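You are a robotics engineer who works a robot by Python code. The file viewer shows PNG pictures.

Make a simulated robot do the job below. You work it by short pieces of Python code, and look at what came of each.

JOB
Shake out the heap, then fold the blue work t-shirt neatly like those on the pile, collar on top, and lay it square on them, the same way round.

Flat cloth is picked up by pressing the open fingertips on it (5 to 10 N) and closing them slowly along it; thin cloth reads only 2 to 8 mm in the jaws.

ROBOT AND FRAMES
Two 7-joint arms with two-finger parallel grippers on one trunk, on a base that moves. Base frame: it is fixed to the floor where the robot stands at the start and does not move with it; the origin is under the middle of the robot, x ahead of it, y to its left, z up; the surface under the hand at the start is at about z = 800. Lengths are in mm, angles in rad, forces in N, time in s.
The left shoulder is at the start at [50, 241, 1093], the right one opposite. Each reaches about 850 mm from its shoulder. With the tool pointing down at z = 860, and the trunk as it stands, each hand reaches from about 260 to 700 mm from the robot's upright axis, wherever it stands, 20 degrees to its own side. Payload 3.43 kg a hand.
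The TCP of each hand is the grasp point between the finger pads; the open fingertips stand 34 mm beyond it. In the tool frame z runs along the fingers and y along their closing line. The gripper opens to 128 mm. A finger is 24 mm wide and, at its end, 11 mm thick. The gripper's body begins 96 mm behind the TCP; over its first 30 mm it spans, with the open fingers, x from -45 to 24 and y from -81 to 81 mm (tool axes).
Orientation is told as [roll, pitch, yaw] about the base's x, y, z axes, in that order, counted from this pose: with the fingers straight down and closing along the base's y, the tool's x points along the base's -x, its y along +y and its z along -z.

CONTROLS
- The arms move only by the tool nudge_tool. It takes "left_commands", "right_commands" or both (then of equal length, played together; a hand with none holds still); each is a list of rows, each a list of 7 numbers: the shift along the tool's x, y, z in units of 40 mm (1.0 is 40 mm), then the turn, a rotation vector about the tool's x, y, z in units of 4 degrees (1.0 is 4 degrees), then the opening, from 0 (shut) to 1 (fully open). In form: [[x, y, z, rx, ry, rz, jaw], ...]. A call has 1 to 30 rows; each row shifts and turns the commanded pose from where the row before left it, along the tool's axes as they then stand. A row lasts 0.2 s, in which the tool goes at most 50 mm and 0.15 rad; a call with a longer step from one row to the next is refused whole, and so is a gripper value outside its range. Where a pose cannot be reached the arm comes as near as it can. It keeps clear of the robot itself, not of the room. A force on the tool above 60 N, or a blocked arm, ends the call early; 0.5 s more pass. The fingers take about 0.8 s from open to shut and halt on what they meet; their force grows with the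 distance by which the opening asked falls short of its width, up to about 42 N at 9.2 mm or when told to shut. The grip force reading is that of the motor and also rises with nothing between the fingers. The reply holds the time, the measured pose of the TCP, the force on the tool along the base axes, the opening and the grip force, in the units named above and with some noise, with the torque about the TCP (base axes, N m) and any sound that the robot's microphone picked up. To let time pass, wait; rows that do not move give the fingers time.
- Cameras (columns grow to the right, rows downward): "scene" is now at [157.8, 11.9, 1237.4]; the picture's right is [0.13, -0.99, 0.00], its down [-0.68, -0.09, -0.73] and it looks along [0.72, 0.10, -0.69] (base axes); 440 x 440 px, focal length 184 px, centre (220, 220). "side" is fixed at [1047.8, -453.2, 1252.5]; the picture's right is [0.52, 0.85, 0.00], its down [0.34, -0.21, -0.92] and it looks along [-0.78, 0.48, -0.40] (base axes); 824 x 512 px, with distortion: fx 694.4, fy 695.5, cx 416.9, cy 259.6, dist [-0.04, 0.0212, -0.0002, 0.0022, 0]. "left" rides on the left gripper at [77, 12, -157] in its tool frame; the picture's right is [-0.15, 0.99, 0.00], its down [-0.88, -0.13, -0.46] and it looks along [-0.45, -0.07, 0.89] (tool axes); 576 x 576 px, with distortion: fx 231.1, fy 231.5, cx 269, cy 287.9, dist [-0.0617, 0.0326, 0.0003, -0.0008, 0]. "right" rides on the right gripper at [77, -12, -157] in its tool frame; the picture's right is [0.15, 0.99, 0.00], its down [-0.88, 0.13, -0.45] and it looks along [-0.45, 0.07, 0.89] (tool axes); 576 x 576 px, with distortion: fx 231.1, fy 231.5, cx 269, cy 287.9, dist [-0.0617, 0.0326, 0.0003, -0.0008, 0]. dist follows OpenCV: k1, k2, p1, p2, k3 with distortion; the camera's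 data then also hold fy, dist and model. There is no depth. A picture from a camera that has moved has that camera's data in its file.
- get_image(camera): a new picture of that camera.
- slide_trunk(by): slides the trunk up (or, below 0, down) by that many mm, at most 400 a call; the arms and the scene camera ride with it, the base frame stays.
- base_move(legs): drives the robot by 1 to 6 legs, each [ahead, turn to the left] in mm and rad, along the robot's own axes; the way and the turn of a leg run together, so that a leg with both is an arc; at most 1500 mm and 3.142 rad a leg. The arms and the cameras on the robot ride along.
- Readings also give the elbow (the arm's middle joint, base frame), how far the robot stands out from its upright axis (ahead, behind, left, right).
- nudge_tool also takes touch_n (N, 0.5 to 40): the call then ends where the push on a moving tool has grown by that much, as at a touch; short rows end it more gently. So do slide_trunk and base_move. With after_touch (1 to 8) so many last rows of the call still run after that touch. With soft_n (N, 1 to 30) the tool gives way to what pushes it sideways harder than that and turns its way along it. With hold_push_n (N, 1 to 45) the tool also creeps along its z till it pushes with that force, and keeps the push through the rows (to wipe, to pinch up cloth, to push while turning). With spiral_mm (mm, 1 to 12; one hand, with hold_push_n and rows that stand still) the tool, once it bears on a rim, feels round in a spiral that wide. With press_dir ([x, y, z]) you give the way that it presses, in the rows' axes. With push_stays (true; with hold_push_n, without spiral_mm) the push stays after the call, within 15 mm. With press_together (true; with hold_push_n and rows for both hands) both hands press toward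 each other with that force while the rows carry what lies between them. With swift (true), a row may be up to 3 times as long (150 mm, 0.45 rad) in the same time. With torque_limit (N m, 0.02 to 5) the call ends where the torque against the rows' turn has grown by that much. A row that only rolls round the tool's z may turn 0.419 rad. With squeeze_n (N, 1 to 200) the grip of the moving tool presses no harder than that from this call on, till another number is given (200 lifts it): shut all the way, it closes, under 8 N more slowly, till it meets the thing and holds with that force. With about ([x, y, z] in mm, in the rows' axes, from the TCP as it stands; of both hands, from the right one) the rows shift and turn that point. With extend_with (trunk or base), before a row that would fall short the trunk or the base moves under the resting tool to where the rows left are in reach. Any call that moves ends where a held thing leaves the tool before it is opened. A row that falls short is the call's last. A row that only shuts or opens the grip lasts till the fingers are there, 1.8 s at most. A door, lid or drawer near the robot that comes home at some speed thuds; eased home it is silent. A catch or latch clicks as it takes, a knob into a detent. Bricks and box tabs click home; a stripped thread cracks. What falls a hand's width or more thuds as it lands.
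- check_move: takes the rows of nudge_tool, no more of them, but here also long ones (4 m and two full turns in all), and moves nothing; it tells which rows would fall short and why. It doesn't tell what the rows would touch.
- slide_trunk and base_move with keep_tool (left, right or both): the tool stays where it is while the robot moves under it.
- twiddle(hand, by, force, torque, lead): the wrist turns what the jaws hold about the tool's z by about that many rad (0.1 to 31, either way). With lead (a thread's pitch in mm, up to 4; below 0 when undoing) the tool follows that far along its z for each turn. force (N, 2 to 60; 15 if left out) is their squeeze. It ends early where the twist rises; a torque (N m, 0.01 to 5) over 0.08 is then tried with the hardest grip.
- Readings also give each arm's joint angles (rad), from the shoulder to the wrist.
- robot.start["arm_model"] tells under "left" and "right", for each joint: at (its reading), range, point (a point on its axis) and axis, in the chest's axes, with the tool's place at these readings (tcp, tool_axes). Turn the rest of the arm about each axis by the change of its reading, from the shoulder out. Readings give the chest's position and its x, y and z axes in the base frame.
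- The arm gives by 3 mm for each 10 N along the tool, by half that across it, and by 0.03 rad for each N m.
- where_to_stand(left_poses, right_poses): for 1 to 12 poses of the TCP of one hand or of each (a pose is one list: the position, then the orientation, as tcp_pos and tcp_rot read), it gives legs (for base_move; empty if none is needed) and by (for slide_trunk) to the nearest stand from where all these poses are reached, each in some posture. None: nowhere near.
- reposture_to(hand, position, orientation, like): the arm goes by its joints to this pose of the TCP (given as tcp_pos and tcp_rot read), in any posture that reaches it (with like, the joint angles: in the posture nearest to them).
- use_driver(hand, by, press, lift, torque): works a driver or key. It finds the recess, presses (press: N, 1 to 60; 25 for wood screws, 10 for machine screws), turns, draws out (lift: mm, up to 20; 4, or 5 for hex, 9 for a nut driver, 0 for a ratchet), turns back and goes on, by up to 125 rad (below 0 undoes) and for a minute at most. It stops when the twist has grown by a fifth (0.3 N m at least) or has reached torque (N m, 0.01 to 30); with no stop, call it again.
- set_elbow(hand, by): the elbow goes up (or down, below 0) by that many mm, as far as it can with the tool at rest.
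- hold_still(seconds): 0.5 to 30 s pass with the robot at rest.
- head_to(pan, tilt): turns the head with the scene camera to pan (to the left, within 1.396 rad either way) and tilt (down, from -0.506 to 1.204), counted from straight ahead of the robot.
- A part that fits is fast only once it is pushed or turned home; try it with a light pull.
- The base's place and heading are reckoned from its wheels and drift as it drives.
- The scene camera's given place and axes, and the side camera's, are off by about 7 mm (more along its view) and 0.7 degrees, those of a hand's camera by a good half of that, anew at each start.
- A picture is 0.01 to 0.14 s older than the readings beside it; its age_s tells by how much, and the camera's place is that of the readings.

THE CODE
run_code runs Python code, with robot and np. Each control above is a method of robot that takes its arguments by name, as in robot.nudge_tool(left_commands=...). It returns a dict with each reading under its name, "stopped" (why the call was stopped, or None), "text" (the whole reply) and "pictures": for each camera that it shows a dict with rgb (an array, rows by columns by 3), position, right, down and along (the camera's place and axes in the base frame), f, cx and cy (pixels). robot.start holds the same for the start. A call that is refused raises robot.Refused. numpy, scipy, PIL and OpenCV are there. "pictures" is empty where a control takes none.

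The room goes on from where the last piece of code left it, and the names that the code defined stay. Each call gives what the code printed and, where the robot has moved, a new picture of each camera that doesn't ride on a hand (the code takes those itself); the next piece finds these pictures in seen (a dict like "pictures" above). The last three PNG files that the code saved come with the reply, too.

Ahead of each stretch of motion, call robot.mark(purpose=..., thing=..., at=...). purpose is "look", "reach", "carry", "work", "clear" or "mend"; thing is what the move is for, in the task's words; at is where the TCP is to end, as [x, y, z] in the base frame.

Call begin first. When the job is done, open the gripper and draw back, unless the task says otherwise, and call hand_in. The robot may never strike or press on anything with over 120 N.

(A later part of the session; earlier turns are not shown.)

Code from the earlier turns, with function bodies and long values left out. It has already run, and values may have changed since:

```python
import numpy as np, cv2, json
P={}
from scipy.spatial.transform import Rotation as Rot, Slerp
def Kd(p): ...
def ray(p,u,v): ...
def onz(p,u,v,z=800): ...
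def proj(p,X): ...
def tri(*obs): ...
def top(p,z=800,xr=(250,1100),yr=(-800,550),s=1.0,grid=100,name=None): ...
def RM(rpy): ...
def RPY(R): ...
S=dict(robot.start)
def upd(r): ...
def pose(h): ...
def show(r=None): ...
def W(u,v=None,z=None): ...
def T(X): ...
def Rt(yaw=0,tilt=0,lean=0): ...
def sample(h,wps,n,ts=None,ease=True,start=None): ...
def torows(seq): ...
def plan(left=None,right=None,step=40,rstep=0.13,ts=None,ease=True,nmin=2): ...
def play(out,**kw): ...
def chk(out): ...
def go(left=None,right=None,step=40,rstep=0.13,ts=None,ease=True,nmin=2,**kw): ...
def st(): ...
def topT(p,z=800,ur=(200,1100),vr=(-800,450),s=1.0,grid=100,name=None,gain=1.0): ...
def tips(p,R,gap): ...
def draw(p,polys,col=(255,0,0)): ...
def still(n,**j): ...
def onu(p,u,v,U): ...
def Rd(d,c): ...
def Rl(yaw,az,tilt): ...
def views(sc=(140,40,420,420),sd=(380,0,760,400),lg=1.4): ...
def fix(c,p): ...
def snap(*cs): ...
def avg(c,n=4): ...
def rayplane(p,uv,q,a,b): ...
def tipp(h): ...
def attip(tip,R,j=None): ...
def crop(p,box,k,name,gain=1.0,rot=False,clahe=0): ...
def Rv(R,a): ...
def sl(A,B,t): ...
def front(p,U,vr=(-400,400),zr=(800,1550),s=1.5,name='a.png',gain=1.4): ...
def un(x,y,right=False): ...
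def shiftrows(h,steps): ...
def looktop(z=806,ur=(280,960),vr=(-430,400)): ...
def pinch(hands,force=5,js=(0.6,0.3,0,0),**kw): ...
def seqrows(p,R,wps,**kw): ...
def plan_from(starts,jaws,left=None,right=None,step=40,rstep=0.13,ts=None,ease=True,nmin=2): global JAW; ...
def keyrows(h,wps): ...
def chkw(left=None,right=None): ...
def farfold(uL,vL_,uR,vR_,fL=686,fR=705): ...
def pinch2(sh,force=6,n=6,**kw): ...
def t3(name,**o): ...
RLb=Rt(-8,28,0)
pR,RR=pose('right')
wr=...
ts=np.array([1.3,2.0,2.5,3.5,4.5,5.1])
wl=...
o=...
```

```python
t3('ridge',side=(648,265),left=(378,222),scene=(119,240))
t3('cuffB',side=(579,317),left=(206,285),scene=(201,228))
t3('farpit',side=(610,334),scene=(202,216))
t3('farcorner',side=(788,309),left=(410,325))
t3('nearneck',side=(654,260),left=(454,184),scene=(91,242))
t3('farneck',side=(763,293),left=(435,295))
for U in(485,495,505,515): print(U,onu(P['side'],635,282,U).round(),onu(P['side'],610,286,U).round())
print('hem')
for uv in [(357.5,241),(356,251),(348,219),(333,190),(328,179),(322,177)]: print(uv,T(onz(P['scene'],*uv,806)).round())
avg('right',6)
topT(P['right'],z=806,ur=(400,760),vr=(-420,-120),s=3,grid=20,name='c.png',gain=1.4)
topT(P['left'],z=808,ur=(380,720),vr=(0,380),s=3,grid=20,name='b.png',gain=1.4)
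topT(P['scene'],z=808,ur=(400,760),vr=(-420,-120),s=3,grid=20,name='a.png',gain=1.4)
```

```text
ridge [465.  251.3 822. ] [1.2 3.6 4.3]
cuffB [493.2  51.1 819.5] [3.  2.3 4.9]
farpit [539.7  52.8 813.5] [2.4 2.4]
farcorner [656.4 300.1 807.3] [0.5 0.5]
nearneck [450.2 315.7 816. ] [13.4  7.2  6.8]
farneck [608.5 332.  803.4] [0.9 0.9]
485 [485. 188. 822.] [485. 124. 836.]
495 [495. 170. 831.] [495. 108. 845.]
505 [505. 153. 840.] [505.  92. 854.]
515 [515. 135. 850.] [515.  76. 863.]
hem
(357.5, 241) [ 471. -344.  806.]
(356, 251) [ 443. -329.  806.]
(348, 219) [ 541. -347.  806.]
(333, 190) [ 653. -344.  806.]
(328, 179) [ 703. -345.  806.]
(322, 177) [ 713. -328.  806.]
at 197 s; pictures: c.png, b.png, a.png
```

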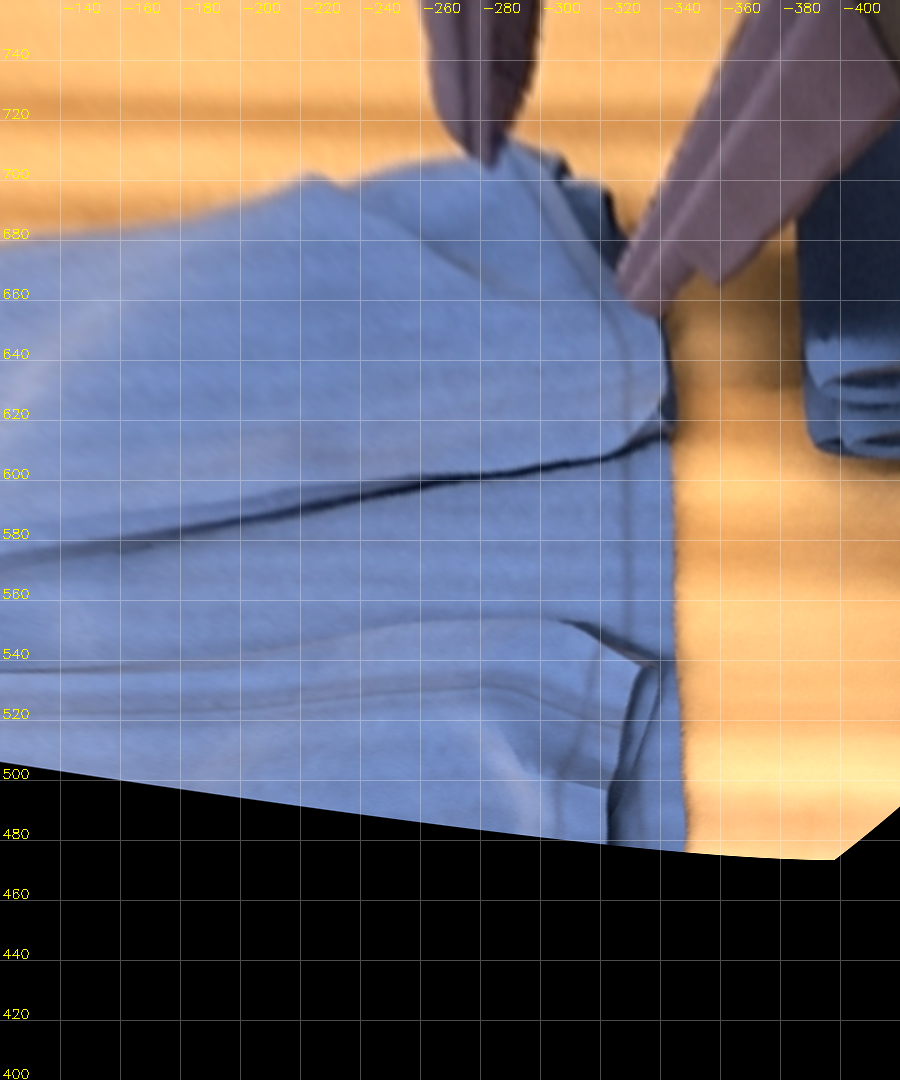

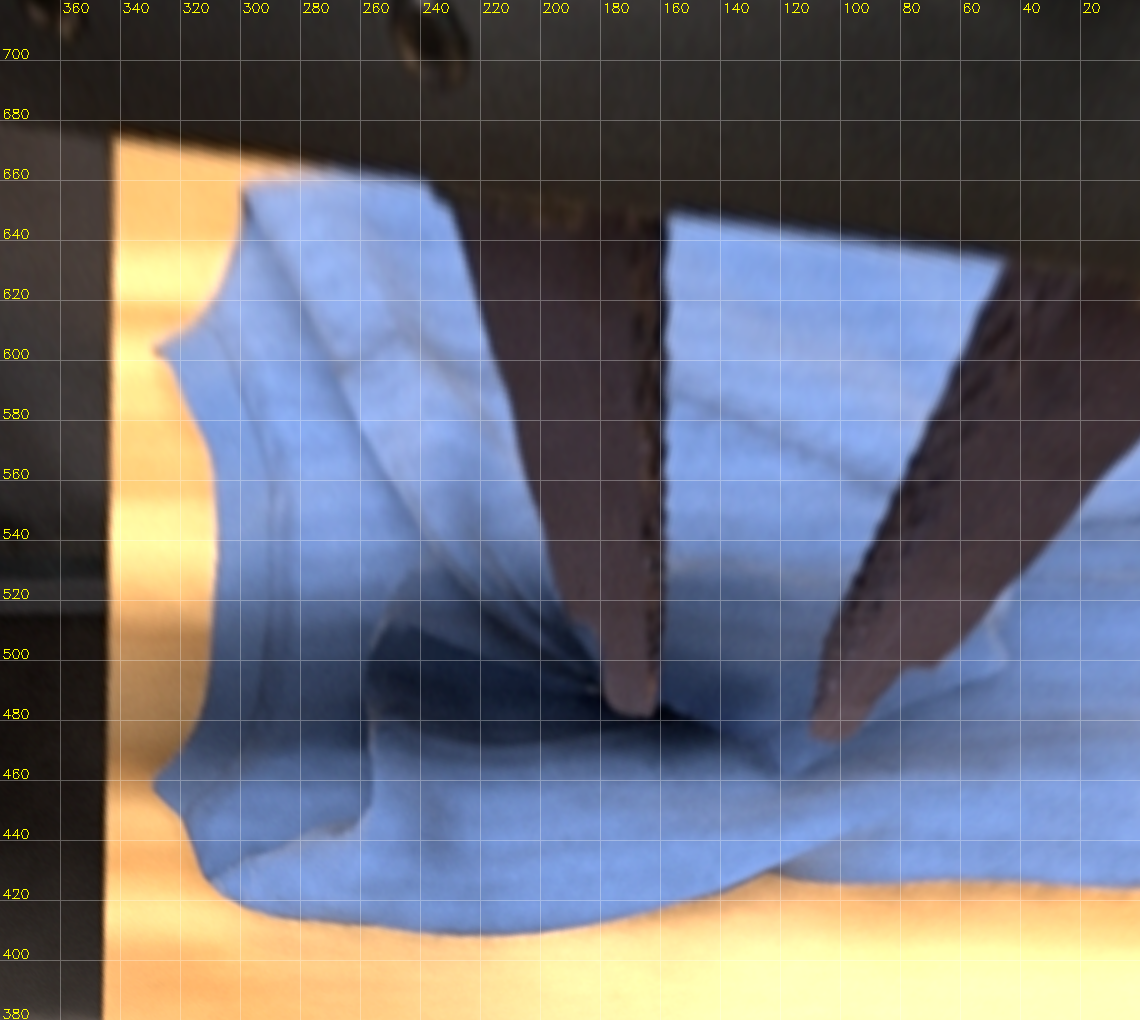

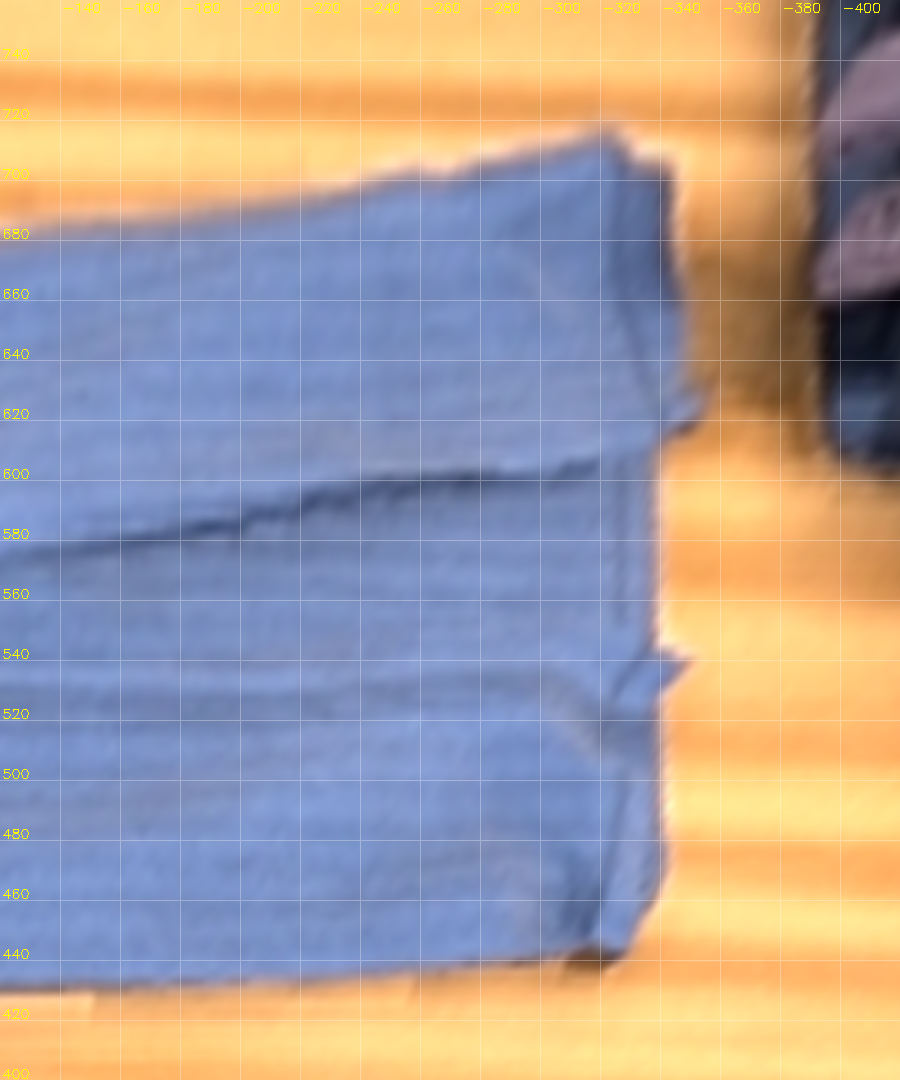

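```python
Rp=Rt(-22,4)
w=[attip(W(480,146,850),Rp,0.24),attip(W(487,146,822),Rp,0.24)]
if chkw(w):
    robot.mark(purpose='work',thing='pat the far sleeve of the blue work t-shirt flat',at=list(map(float,w[-1][0])))
    go(w,None,step=20,nmin=6)
    play({'left':[[0,0,0,0,0,0,0.24]]*3},hold_push_n=8); st()
    go([attip(W(487,146,845),Rp,0.24),attip(W(480,90,885),Rt(-15,4,-5),0.3)],None,step=30,nmin=5)
    for c in ['scene','side','left']: avg(c,6)
    crop(P['side'],(540,240,800,375),6,'b.png',2.0,clahe=2)
    topT(P['left'],z=808,ur=(380,720),vr=(0,380),s=3,grid=20,name='c.png',gain=1.4)
```

```text
every row is in reach
left uvz [484.8 147.5 848.8] dir [ 0.06 -0.02 -1.  ] close [0.37 0.93 0.  ] F [-0.4 -0.6  1.8] gap 30.7 gf 0.1 q [1.621, 0.768, -1.632, 2.082, -1.606, 1.491, -2.211]
right uvz [ 624.1 -363.6  886.9] dir [ 0.39  0.55 -0.74] close [0.32 0.67 0.67] F [-0.1  0.1 -0.2] gap 25.7 gf 0.1 q [1.442, 1.328, -1.487, 1.557, -1.049, 1.005, -2.588]
t 199.2 base [90.8, 11.7, 0.186] chest [88.9, 8.7, 1085.3] stopped None
at 201 s; pictures: scene, side, b.png, c.png
```

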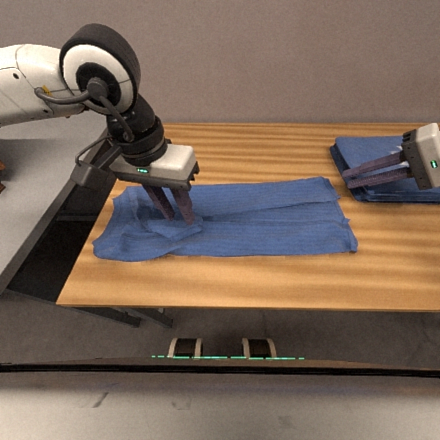

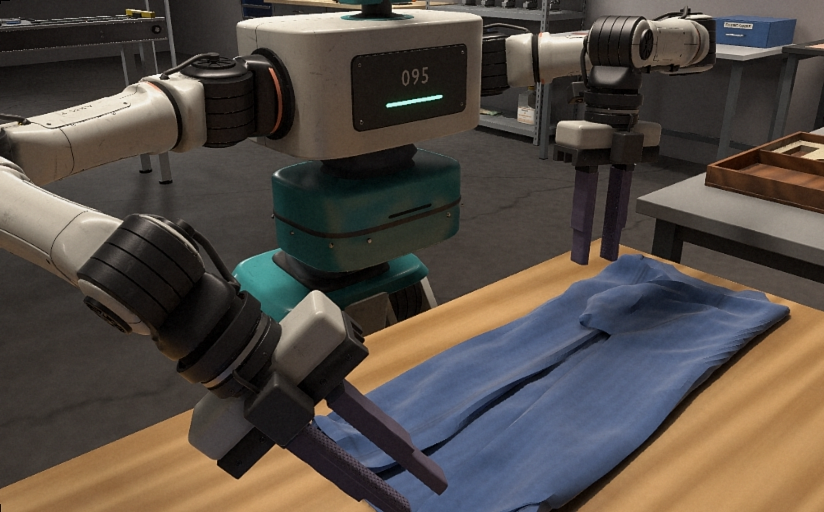

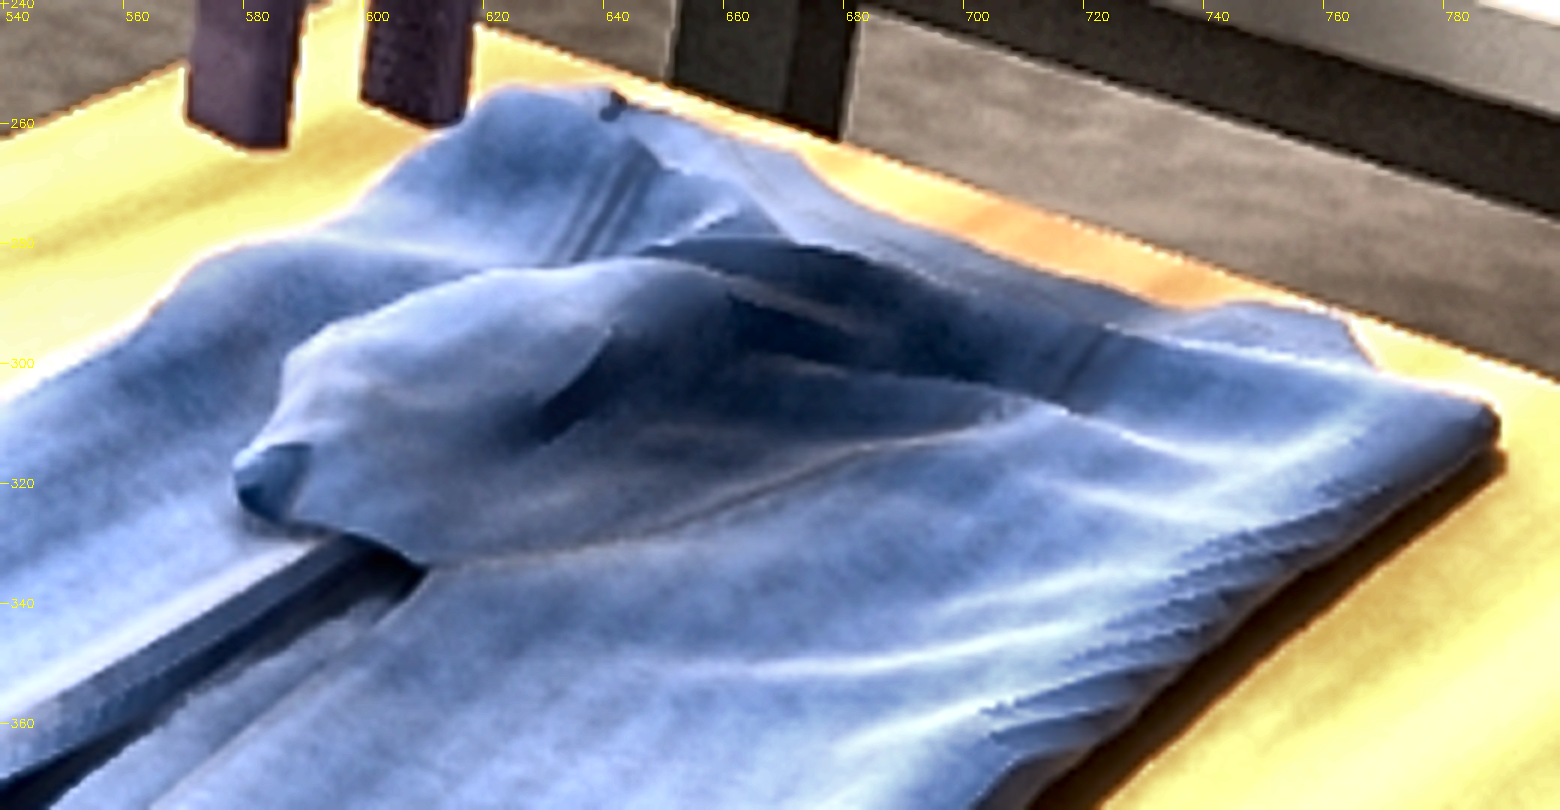

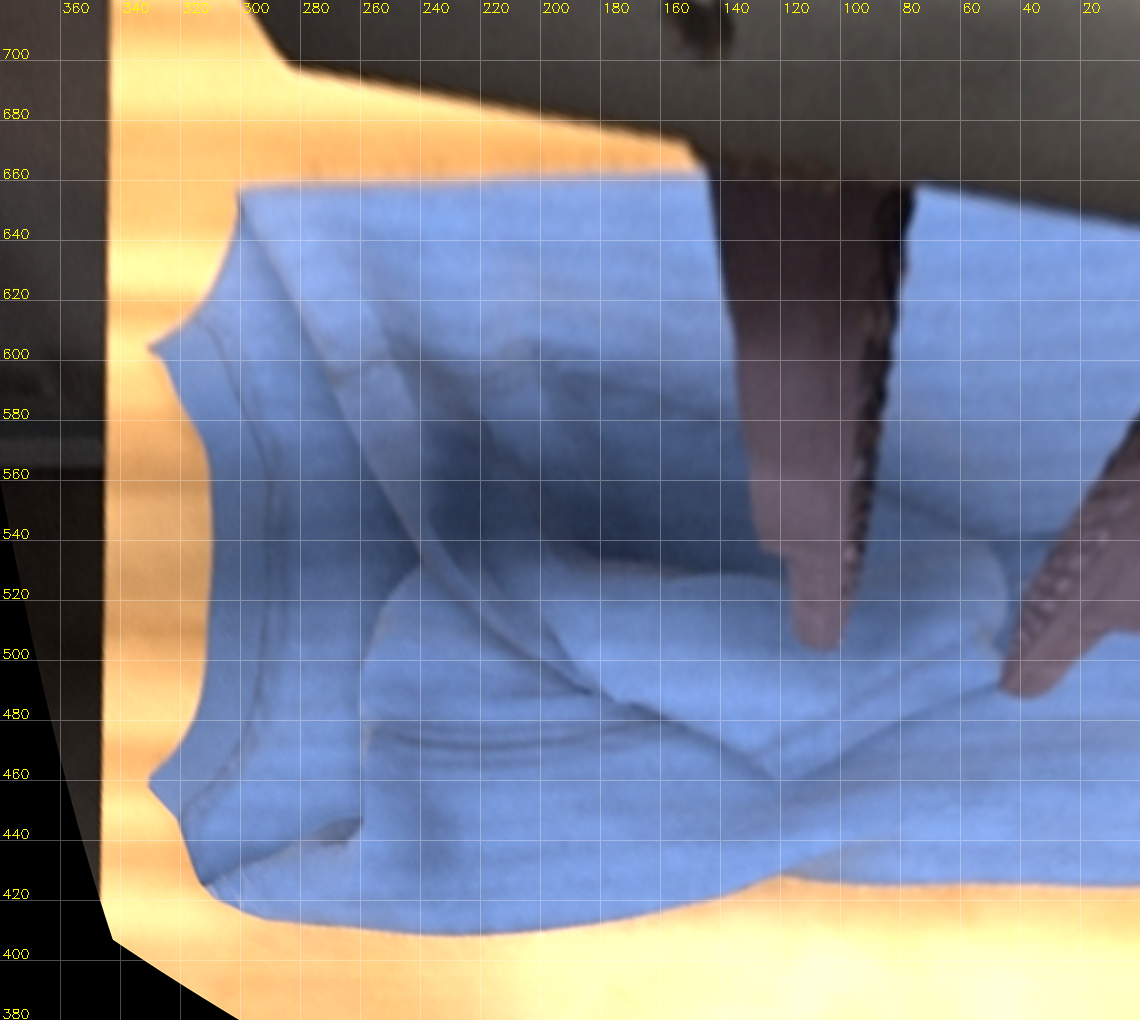

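```python
J=0.47
def halffold(Lp=(-15,18),Rp_=(0,15),La=(0,28,-10),Ra=(0,32,5),Le=(10,15,-32),Re=(0,27,22),za=1045):
    RLp=Rt(*Lp); RRp=Rt(*Rp_); RLa=Rt(*La); RRa=Rt(*Ra); RLe=Rt(*Le); RRe=Rt(*Re)
    al=[attip(W(475,-150,885),sl(pose('left')[1],RLp,0.7),J),attip(W(470,-315,850),RLp,J),attip(W(470,-322,822),RLp,J)]
    ar=[attip(W(660,-335,868),sl(pose('right')[1],RRp,0.6),J),attip(W(678,-324,850),RRp,J),attip(W(678,-322,824),RRp,J)]
    path=[(-280,825,0.03),(-160,945,0.25),(-60,za-10,0.42),(0,za,0.53),(60,995,0.65),(150,915,0.82),(215,855,0.95),(245,832,1.0)]
    fl=[];fr=[]
    for v,z,t in path:
        A=sl(RLp,RLa,min(1,t/0.42)) if t<=0.53 else sl(RLa,RLe,(t-0.53)/0.47)
        B=sl(RRp,RRa,min(1,t/0.42)) if t<=0.53 else sl(RRa,RRe,(t-0.53)/0.47)
        fl.append(attip(W(472-36*t,v-4*t,z),A,0)); fr.append(attip(W(678-36*t,v+7*t,z-4*t),B,0))
    return al,ar,fl,fr
al,ar,fl,fr=halffold()
chkw(al+fl,ar+fr)
```

```text
left hand would fall short: row 2, 3, 4, 5, 7, 9, 10, 11 (row 2: the arm would meet the robot's body; short by 120.0 mm and 0.052 rad; another posture of the arm reaches the last pose; with extend_with the robot looks for a place from which the rows are in reach)
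at 201 s; pictures: scene, side
```

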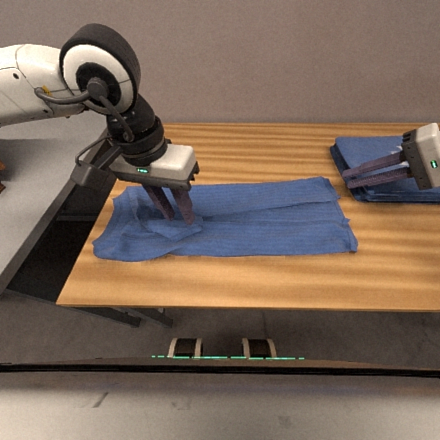

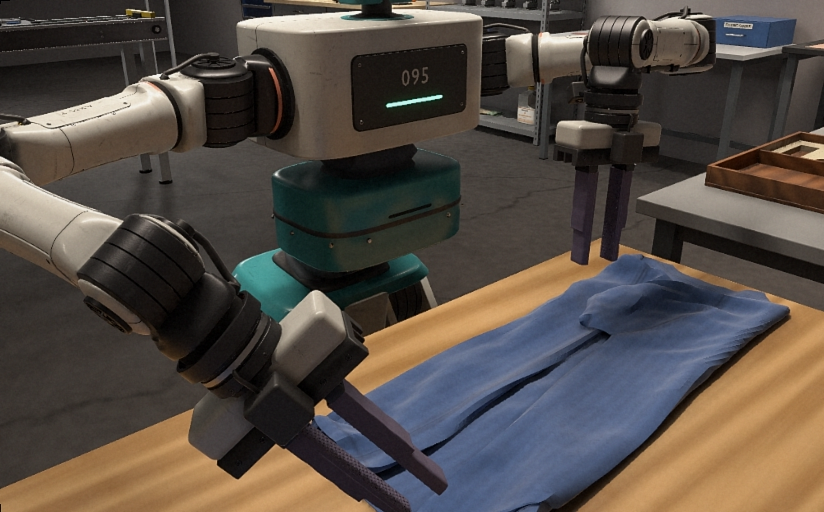

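```python
print({k:v for k,v in S.items() if 'stand' in k or 'elbow' in k or 'chest' in k})
def virt(wps,dh=0,du=0,dv=0,dz=0):
    "waypoints as the robot would see them after it turned by dh and shifted by du,dv,dz"
    x,y,h=S['robot x, y, heading']; c=np.array([x,y,0.]); Q=Rot.from_euler('z',-dh).as_matrix()
    return [(c+Q@(np.array(w[0])-c-W(du,dv,dz)),Q@w[1],w[2]) for w in wps]
def vchk(l,r,**k):
    print(k,end=' '); return chkw(virt(l,**k) if l else None,virt(r,**k) if r else None)
al,ar,fl,fr=halffold(Lp=(-8,10),Rp_=(0,10))
for dh in(-0.35,-0.45,-0.55):
    for dz in (0,90):
        vchk(al+fl[:4],ar+fr[:4],dh=dh,dz=dz)
```

```text
{'left_elbow': [316.0, 469.0, 1124.0], 'right_elbow': [328.0, -493.0, 1075.0], 'stands out': [560.0, 280.0, 470.0, 590.0], 'chest position': [89.0, 8.7, 1085.3], 'chest axes': [[0.9832, 0.1827, 0.0], [-0.1827, 0.9832, 0.0001], [0.0, -0.0001, 1.0]]}
{'dh': -0.35, 'dz': 0} left hand would fall short: row 2, 3 (row 2: the arm would meet the robot's body; short by 11.0 mm and 0.0 rad; another posture of the arm reaches the last pose; with extend_with the robot looks for a place from which the rows are in reach)
{'dh': -0.35, 'dz': 90} left hand would fall short: row 2, 3, 7 (row 2: the arm would meet the robot's body; short by 11.0 mm and 0.0 rad; the last pose is in reach with the trunk moved by -50.0 mm; with extend_with the robot looks for a place from which the rows are in reach)
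right hand would fall short: row 3 (row 3: the arm would meet the other arm; short by 9.0 mm and 0.0 rad; no clear posture reaches the last pose from here; it does with the base 200.0 mm ahead and 0.0 to the left; it does with the tool turned by [0.384, 0.227, 0.279] rad about the base axes; with extend_with the robot looks for a place from which the rows are in reach)
{'dh': -0.45, 'dz': 0} left hand would fall short: row 2, 3 (row 2: the arm would meet the other arm; short by 25.0 mm and 0.0 rad; another posture of the arm reaches the last pose; with extend_with the robot looks for a place from which the rows are in reach)
right hand would fall short: row 2, 3, 7 (row 2: joint 7 at its end (1 is at the shoulder); short by 7.0 mm and 0.07 rad; no clear posture reaches the last pose from here; with extend_with the robot looks for a place from which the rows are in reach)
{'dh': -0.45, 'dz': 90} left hand would fall short: row 2, 3, 7 (row 2: the arm would meet the other arm; short by 23.0 mm and 0.0 rad; the last pose is in reach with the trunk moved by -100.0 mm; with extend_with the robot looks for a place from which the rows are in reach)
right hand would fall short: row 2, 3, 7 (row 2: joint 7 at its end (1 is at the shoulder); short by 8.0 mm and 0.07 rad; no clear posture reaches the last pose from here; it does with the tool turned by [0.367, 0.262, 0.279] rad about the base axes; with extend_with the robot looks for a place from which the rows are in reach)
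{'dh': -0.55, 'dz': 0} left hand would fall short: row 3, 7 (row 3: the arm would meet the other arm; short by 20.0 mm and 0.0 rad; the last pose is in reach with the trunk moved by -50.0 mm; with extend_with the robot looks for a place from which the rows are in reach)
right hand would fall short: row 1, 2, 3, 4, 5, 6, 7 (row 1: joint 7 at its end (1 is at the shoulder); short by 10.0 mm and 0.017 rad; no clear posture reaches the last pose from here; with extend_with the robot looks for a place from which the rows are in reach)
{'dh': -0.55, 'dz': 90} left hand would fall short: row 7 (row 7: joint 4 at its end (1 is at the shoulder); short by 61.0 mm and 0.0 rad; the last pose is in reach with the trunk moved by -100.0 mm; with extend_with the robot looks for a place from which the rows are in reach)
right hand would fall short: row 1, 2, 3, 4, 5, 7 (row 1: joint 7 at its end (1 is at the shoulder); short by 17.0 mm and 0.035 rad; no clear posture reaches the last pose from here; with extend_with the robot looks for a place from which the rows are in reach)
at 201 s; pictures: scene, side
```

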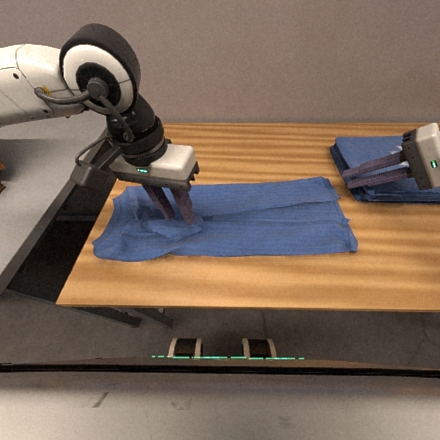

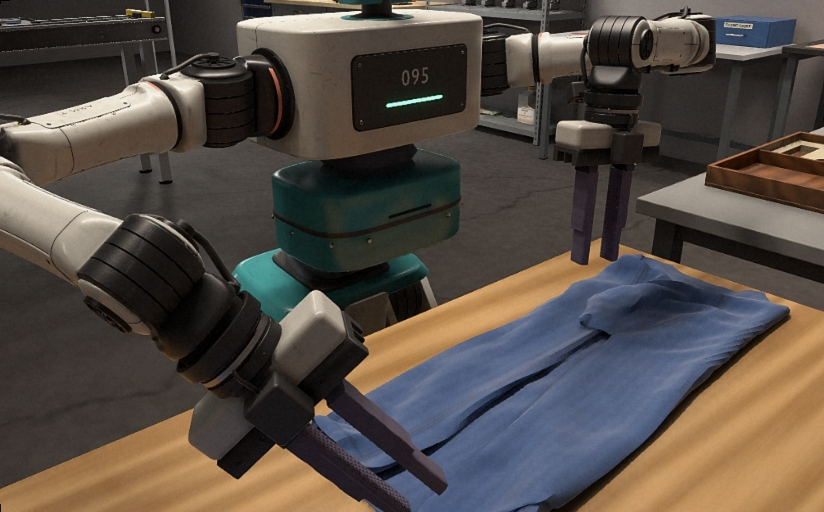

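```python
def halffold2(Lp=(0,15),Rp_=(0,5),La=(0,32,0),Ra=(0,22,0),Le=(0,20,-30),Re=(0,5,22),za=1045):
    RLp=Rt(*Lp); RRp=Rt(*Rp_); RLa=Rt(*La); RRa=Rt(*Ra); RLe=Rt(*Le); RRe=Rt(*Re)
    al=[attip(W(600,-200,880),RLp,J),attip(W(678,-320,850),RLp,J),attip(W(678,-322,822),RLp,J)]
    ar=[attip(W(470,-330,880),RRp,J),attip(W(470,-324,850),RRp,J),attip(W(470,-322,822),RRp,J)]
    path=[(-280,825,0.03),(-160,945,0.25),(-60,za-10,0.42),(0,za,0.53),(60,995,0.65),(150,915,0.82),(215,855,0.95),(245,832,1.0)]
    fl=[];fr=[]
    for v,z,t in path:
        A=sl(RLp,RLa,min(1,t/0.42)) if t<=0.53 else sl(RLa,RLe,(t-0.53)/0.47)
        B=sl(RRp,RRa,min(1,t/0.42)) if t<=0.53 else sl(RRa,RRe,(t-0.53)/0.47)
        fr.append(attip(W(472-36*t,v-4*t,z),B,0)); fl.append(attip(W(678-36*t,v+7*t,z-4*t),A,0))
    return al,ar,fl,fr
for Lp in((0,15),(-8,22)):
    al,ar,fl,fr=halffold2(Lp=Lp)
    for dh in(-0.45,-0.55,-0.65):
        vchk(al+fl[:4],ar+fr[:4],dh=dh)
print('lay')
for dh in(0,0.2,0.35,0.5):
    vchk(fl[2:],fr[2:],dh=dh)
```

```text
{'dh': -0.45} left hand would fall short: row 2, 3 (row 2: the arm would meet the robot's body; short by 27.0 mm and 0.0 rad; another posture of the arm reaches the last pose; with extend_with the robot looks for a place from which the rows are in reach)
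{'dh': -0.55} every row is in reach
{'dh': -0.65} right hand would fall short: row 7 (row 7: the arm would meet the robot's body; short by 21.0 mm and 0.0 rad; no clear posture reaches the last pose from here; it does with the tool turned by [0.157, 0.175, 0.105] rad about the base axes; with extend_with the robot looks for a place from which the rows are in reach)
{'dh': -0.45} left hand would fall short: row 3 (row 3: the arm would meet the robot's body; short by 6.0 mm and 0.0 rad; another posture of the arm reaches the last pose; with extend_with the robot looks for a place from which the rows are in reach)
{'dh': -0.55} every row is in reach
{'dh': -0.65} right hand would fall short: row 7 (row 7: the arm would meet the robot's body; short by 21.0 mm and 0.0 rad; no clear posture reaches the last pose from here; it does with the tool turned by [0.157, 0.175, 0.105] rad about the base axes; with extend_with the robot looks for a place from which the rows are in reach)
lay
{'dh': 0} every row is in reach
{'dh': 0.2} every row is in reach
{'dh': 0.35} left hand would fall short: row 1, 2 (row 1: the arm would meet the robot's body; short by 53.0 mm and 0.07 rad; another posture of the arm reaches the last pose; with extend_with the robot looks for a place from which the rows are in reach)
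{'dh': 0.5} left hand would fall short: row 1, 2, 3, 6 (row 1: the arm would meet the robot's body; short by 110.0 mm and 0.14 rad; another posture of the arm reaches the last pose; with extend_with the robot looks for a place from which the rows are in reach)
at 201 s; pictures: scene, side
```

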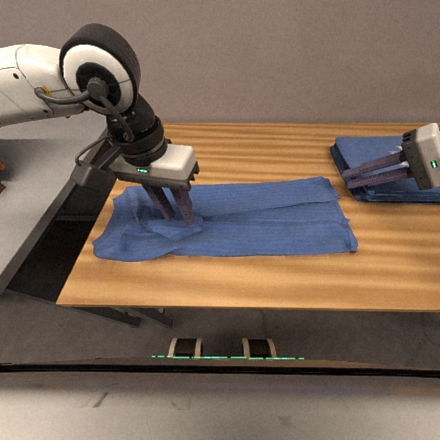

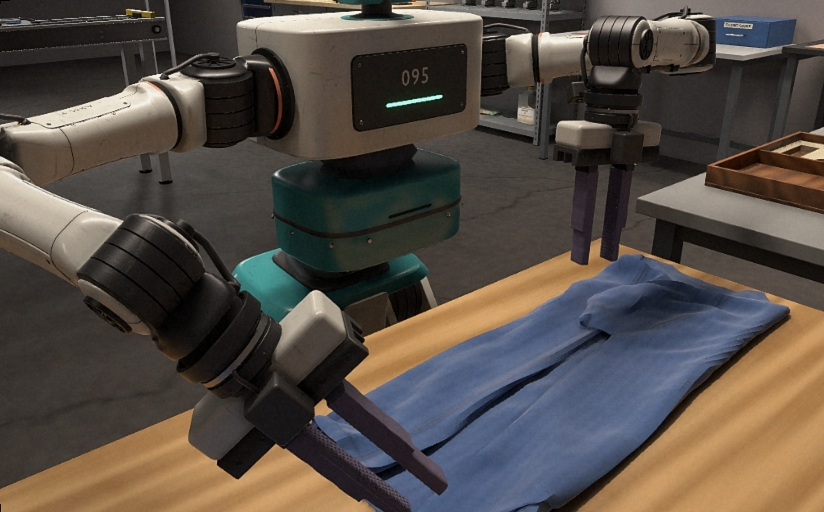

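```python
al,ar,fl,fr=halffold2(Lp=(0,15))
DH=-0.55
wl=virt([attip(W(672,-305,880),Rt(0,15),J)],dh=DH)
wr=[attip(W(600,-340,885),sl(pose('right')[1],Rt(0,5),0.3),0.3),attip(W(470,-324,875),Rt(0,5),J)]
wl=[(0.75*pose('left')[0]+0.25*wl[0][0]+np.array([0,0,5]),sl(pose('left')[1],wl[0][1],0.3),0.35)]+wl
if chkw(wl,wr):
    robot.mark(purpose='reach',thing='hem corners of the blue work t-shirt',at=list(map(float,ar[-1][0])))
    go(wl,wr,step=45,rstep=0.14,ts=np.array([0.3,1.]))
    r=upd(robot.base_move(legs=[[0,DH]],keep_tool='right')); print(r['text'][:300]); st()
    looktop(806,(350,800),(-430,400))
    topT(P['right'],z=806,ur=(380,740),vr=(-420,-180),s=3,grid=20,name='b.png',gain=1.4)
```

```text
every row is in reach
time: 208.5
left_tcp_pos: [704.7, -194.3, 912.3]
left_tcp_rot: [0.0, -0.26, 0.161]
left_force: [-3.5, 0.8, 0.8]
left_moment: [-0.33, -0.44, -0.21]
left_finger_gap: 60.7
left_grasp_force: 0.2
left_joint angles: [1.698, -0.108, -1.662, 0.595, -1.66, 1.534, -1.899]
left_elbow: [487.0, 51.0, 1123.0]
rig
left uvz [ 659.8 -314.7  912.3] dir [ 0.26 -0.   -0.97] close [0.01 1.   0.  ] F [-3.3  1.4  0.8] gap 60.7 gf 0.2 q [1.698, -0.108, -1.662, 0.595, -1.66, 1.534, -1.899]
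right uvz [ 462.6 -330.4  909.1] dir [ 0.09  0.   -1.  ] close [0.01 1.   0.  ] F [-0.3 -1.4 -0.6] gap 59.1 gf 0.1 q [1.662, 0.442, -1.508, 1.611, -1.534, 1.597, -2.517]
t 208.5 base [89.8, 11.4, -0.383] chest [89.0, 8.7, 1086.3] stopped None
at 209 s; pictures: scene, side, a.png, c.png, b.png
```

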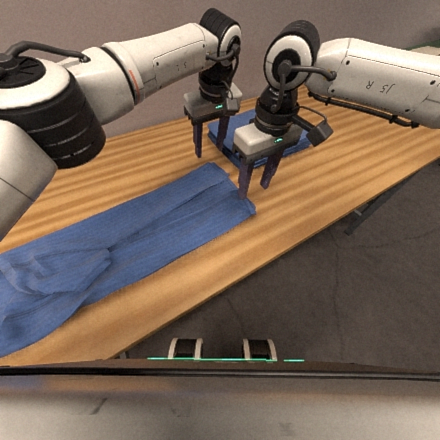

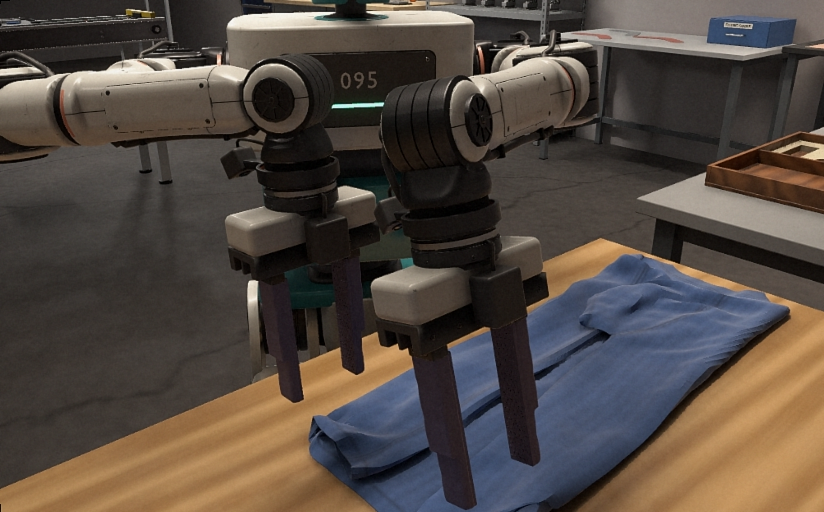

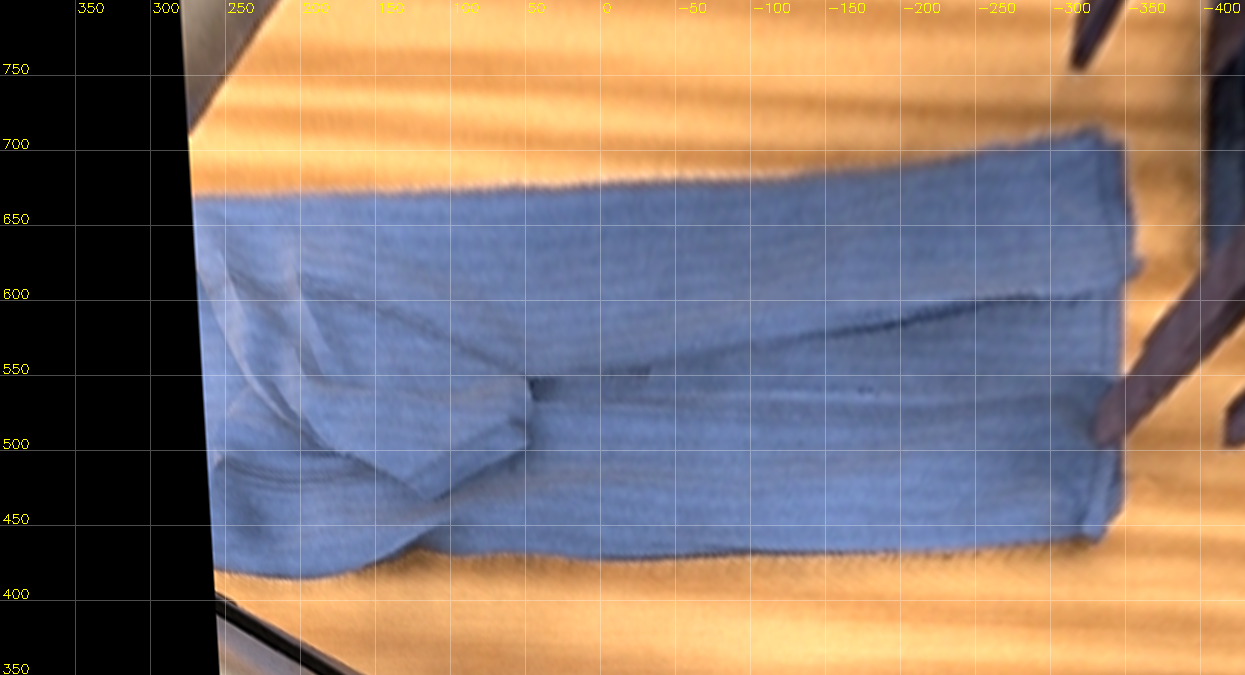

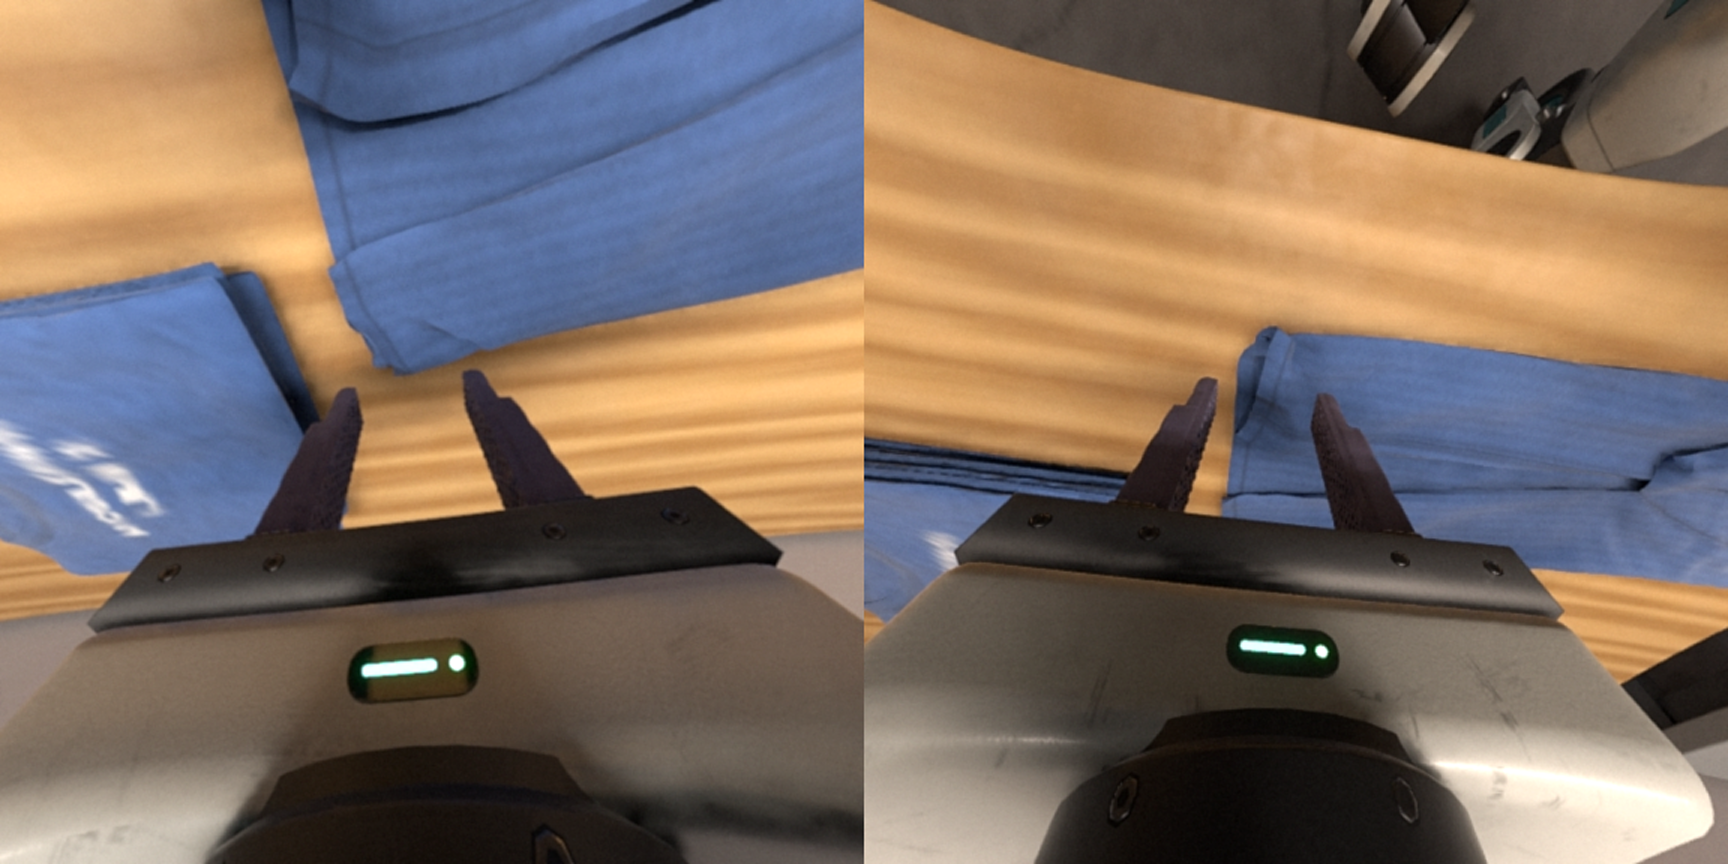

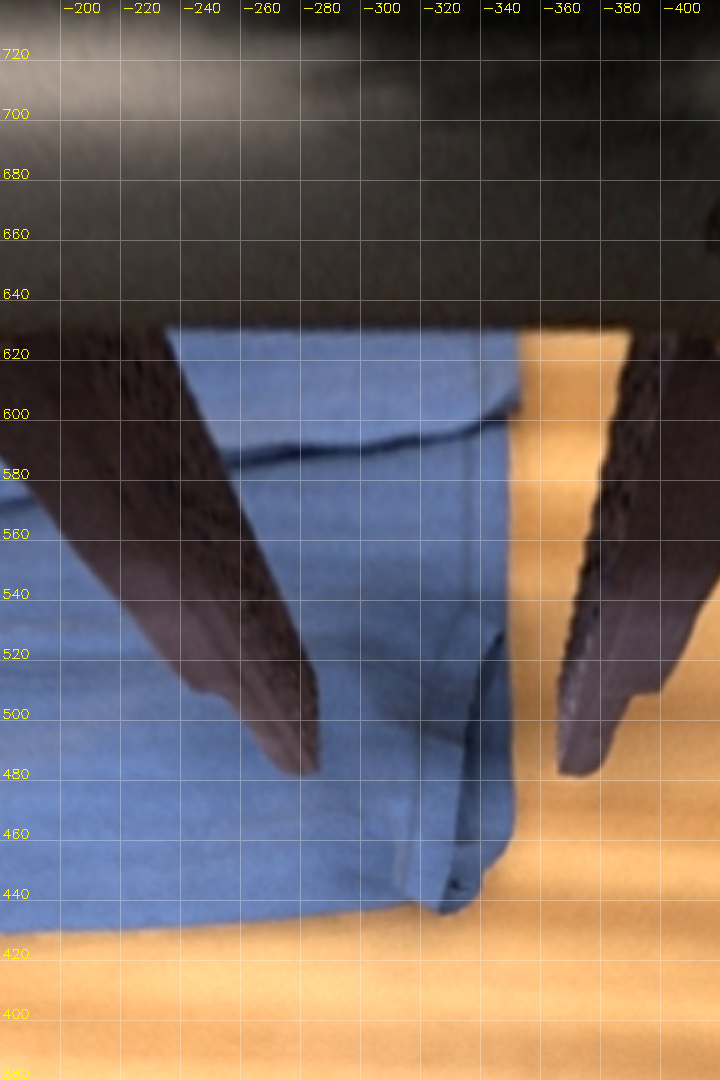

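```python
gl=attip(W(672,-326,803),Rt(0,14),J); gr=attip(W(468,-328,803),Rt(0,5),J)
topT(draw(P['left'],tips(gl[0],gl[1],60)),z=804,ur=(420,760),vr=(-460,-180),s=3,grid=20,name='a.png',gain=1.4)
topT(draw(P['right'],tips(gr[0],gr[1],60)),z=804,ur=(380,640),vr=(-420,-200),s=3,grid=20,name='b.png',gain=1.4)
for uv in [(347,232),(375,197),(126,355)]: print(T(onz(P['scene'],*uv,0)).round(), onu(P['scene'],*uv,370).round())
crop(P['scene'],(280,140,440,280),6,'c.png',2.0,clahe=2)
```

```text
[  359. -1313.     0.] [  370. -1408.   -93.]
[  465. -1847.     0.] [  370. -1179.   460.]
[483. 360.  -0.] [370. 173. 511.]
at 209 s; pictures: a.png, b.png, c.png
```

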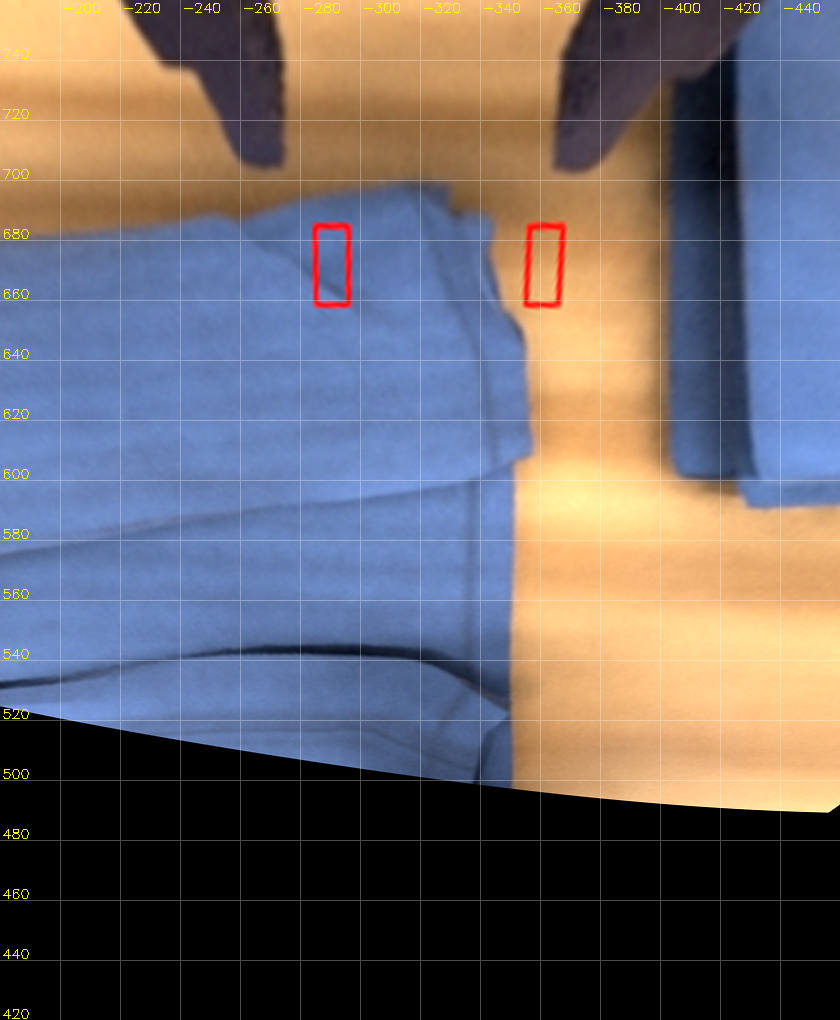

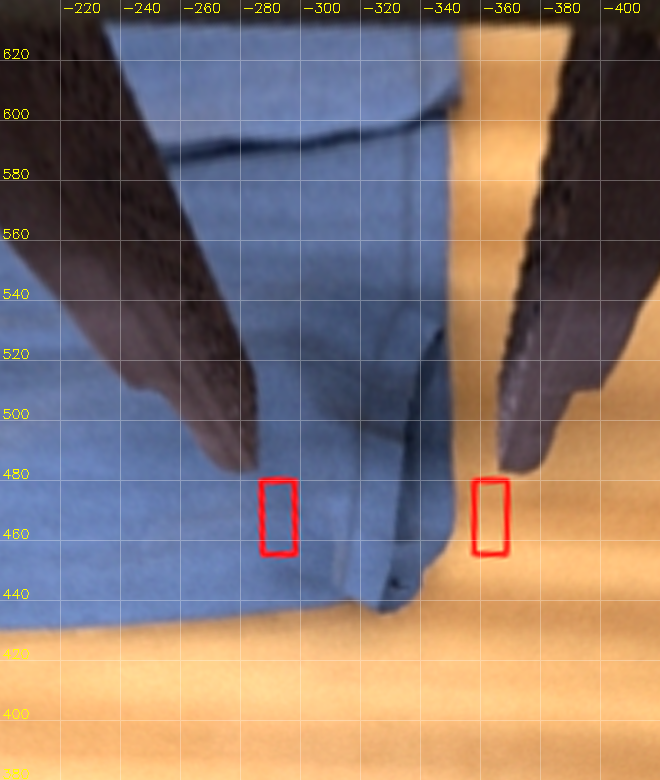

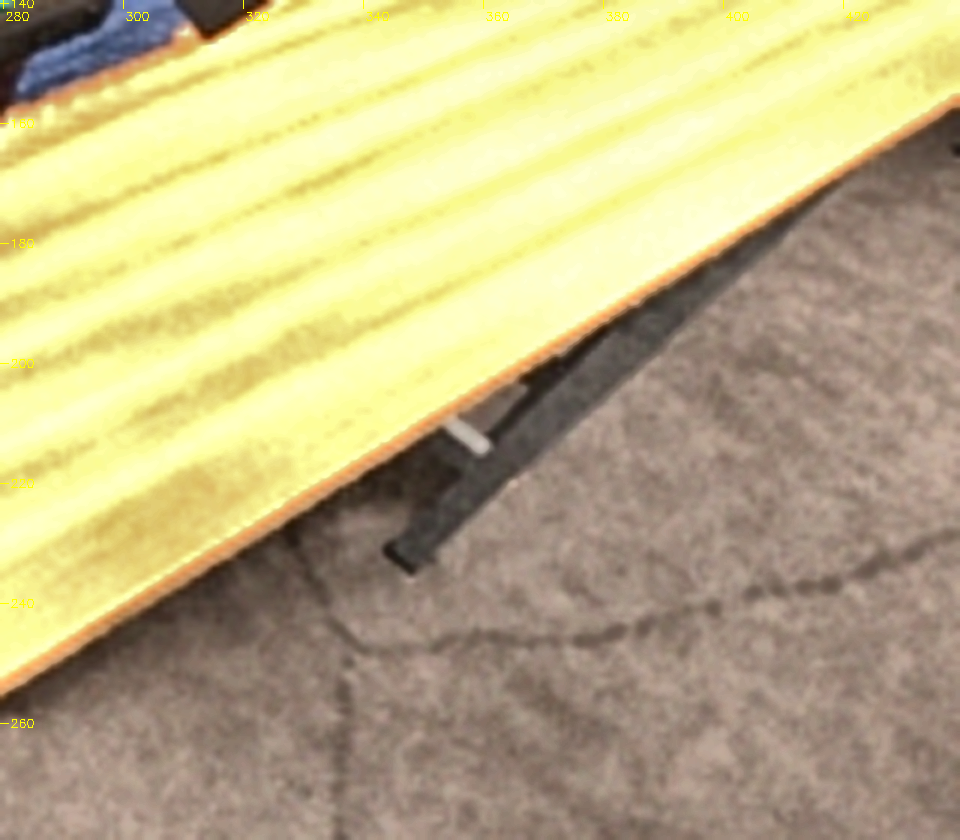

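```python
wl=[attip(W(666,-327,845),Rt(0,14),J),attip(W(667,-328,812),Rt(0,14),J)]
wr=[attip(W(469,-328,845),Rt(0,5),J),attip(W(470,-328,810),Rt(0,5),J)]
if chkw(wl,wr):
    robot.mark(purpose='reach',thing='hem corners of the blue work t-shirt',at=list(map(float,wl[-1][0]-np.array([0,0,8]))))
    go(wl,wr,step=22,nmin=6)
    play({h:[[0,0,0,0,0,0,J]]*2 for h in('left','right')},hold_push_n=6); st()
    pinch2({'left':(0,26,0),'right':(0,26,0)},force=6); st()
    print(T(tipp('left')),T(tipp('right')))
    snap()
    crop(P['side'],(260,330,620,512),4,'b.png',2.2,clahe=2)
    crop(P['left'],(180,150,400,330),4,'a.png',1.4,clahe=2);crop(P['right'],(180,150,400,330),4,'c.png',1.4,clahe=2)
```

```text
every row is in reach
left uvz [ 659.5 -328.1  843.1] dir [ 0.24  0.   -0.97] close [-0.  1.  0.] F [-1.9 -0.5  1.9] gap 60.7 gf 0.3 q [1.569, -0.223, -1.693, 0.382, -1.684, 1.429, -1.958]
right uvz [ 467.6 -328.1  841.7] dir [ 0.08  0.   -1.  ] close [0. 1. 0.] F [-0.2  0.3  1.2] gap 59.1 gf 0.0 q [1.55, 0.431, -1.574, 1.606, -1.637, 1.489, -2.52]
t 211.1 base [89.8, 11.4, -0.383] chest [88.9, 8.8, 1086.4] stopped None
left uvz [ 659.8 -302.8  840.2] dir [ 0.25 -0.   -0.97] close [ 0.  1. -0.] F [-1.6 -3.2  5.3] gap 4.0 gf 16.2 q [1.587, -0.04, -1.705, 0.71, -1.698, 1.433, -1.815]
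right uvz [ 467.7 -302.6  838.8] dir [ 0.09 -0.   -1.  ] close [ 0.  1. -0.] F [-0.2 -1.5  7.1] gap 6.3 gf 21.0 q [1.546, 0.384, -1.58, 1.628, -1.655, 1.487, -2.449]
t 213.2 base [89.8, 11.4, -0.383] chest [88.2, 8.8, 1086.4] stopped None
[ 668.12006598 -302.81606067  807.24022009] [ 470.83694984 -302.71244892  804.94095075]
at 213 s; pictures: scene, side, b.png, a.png, c.png
```

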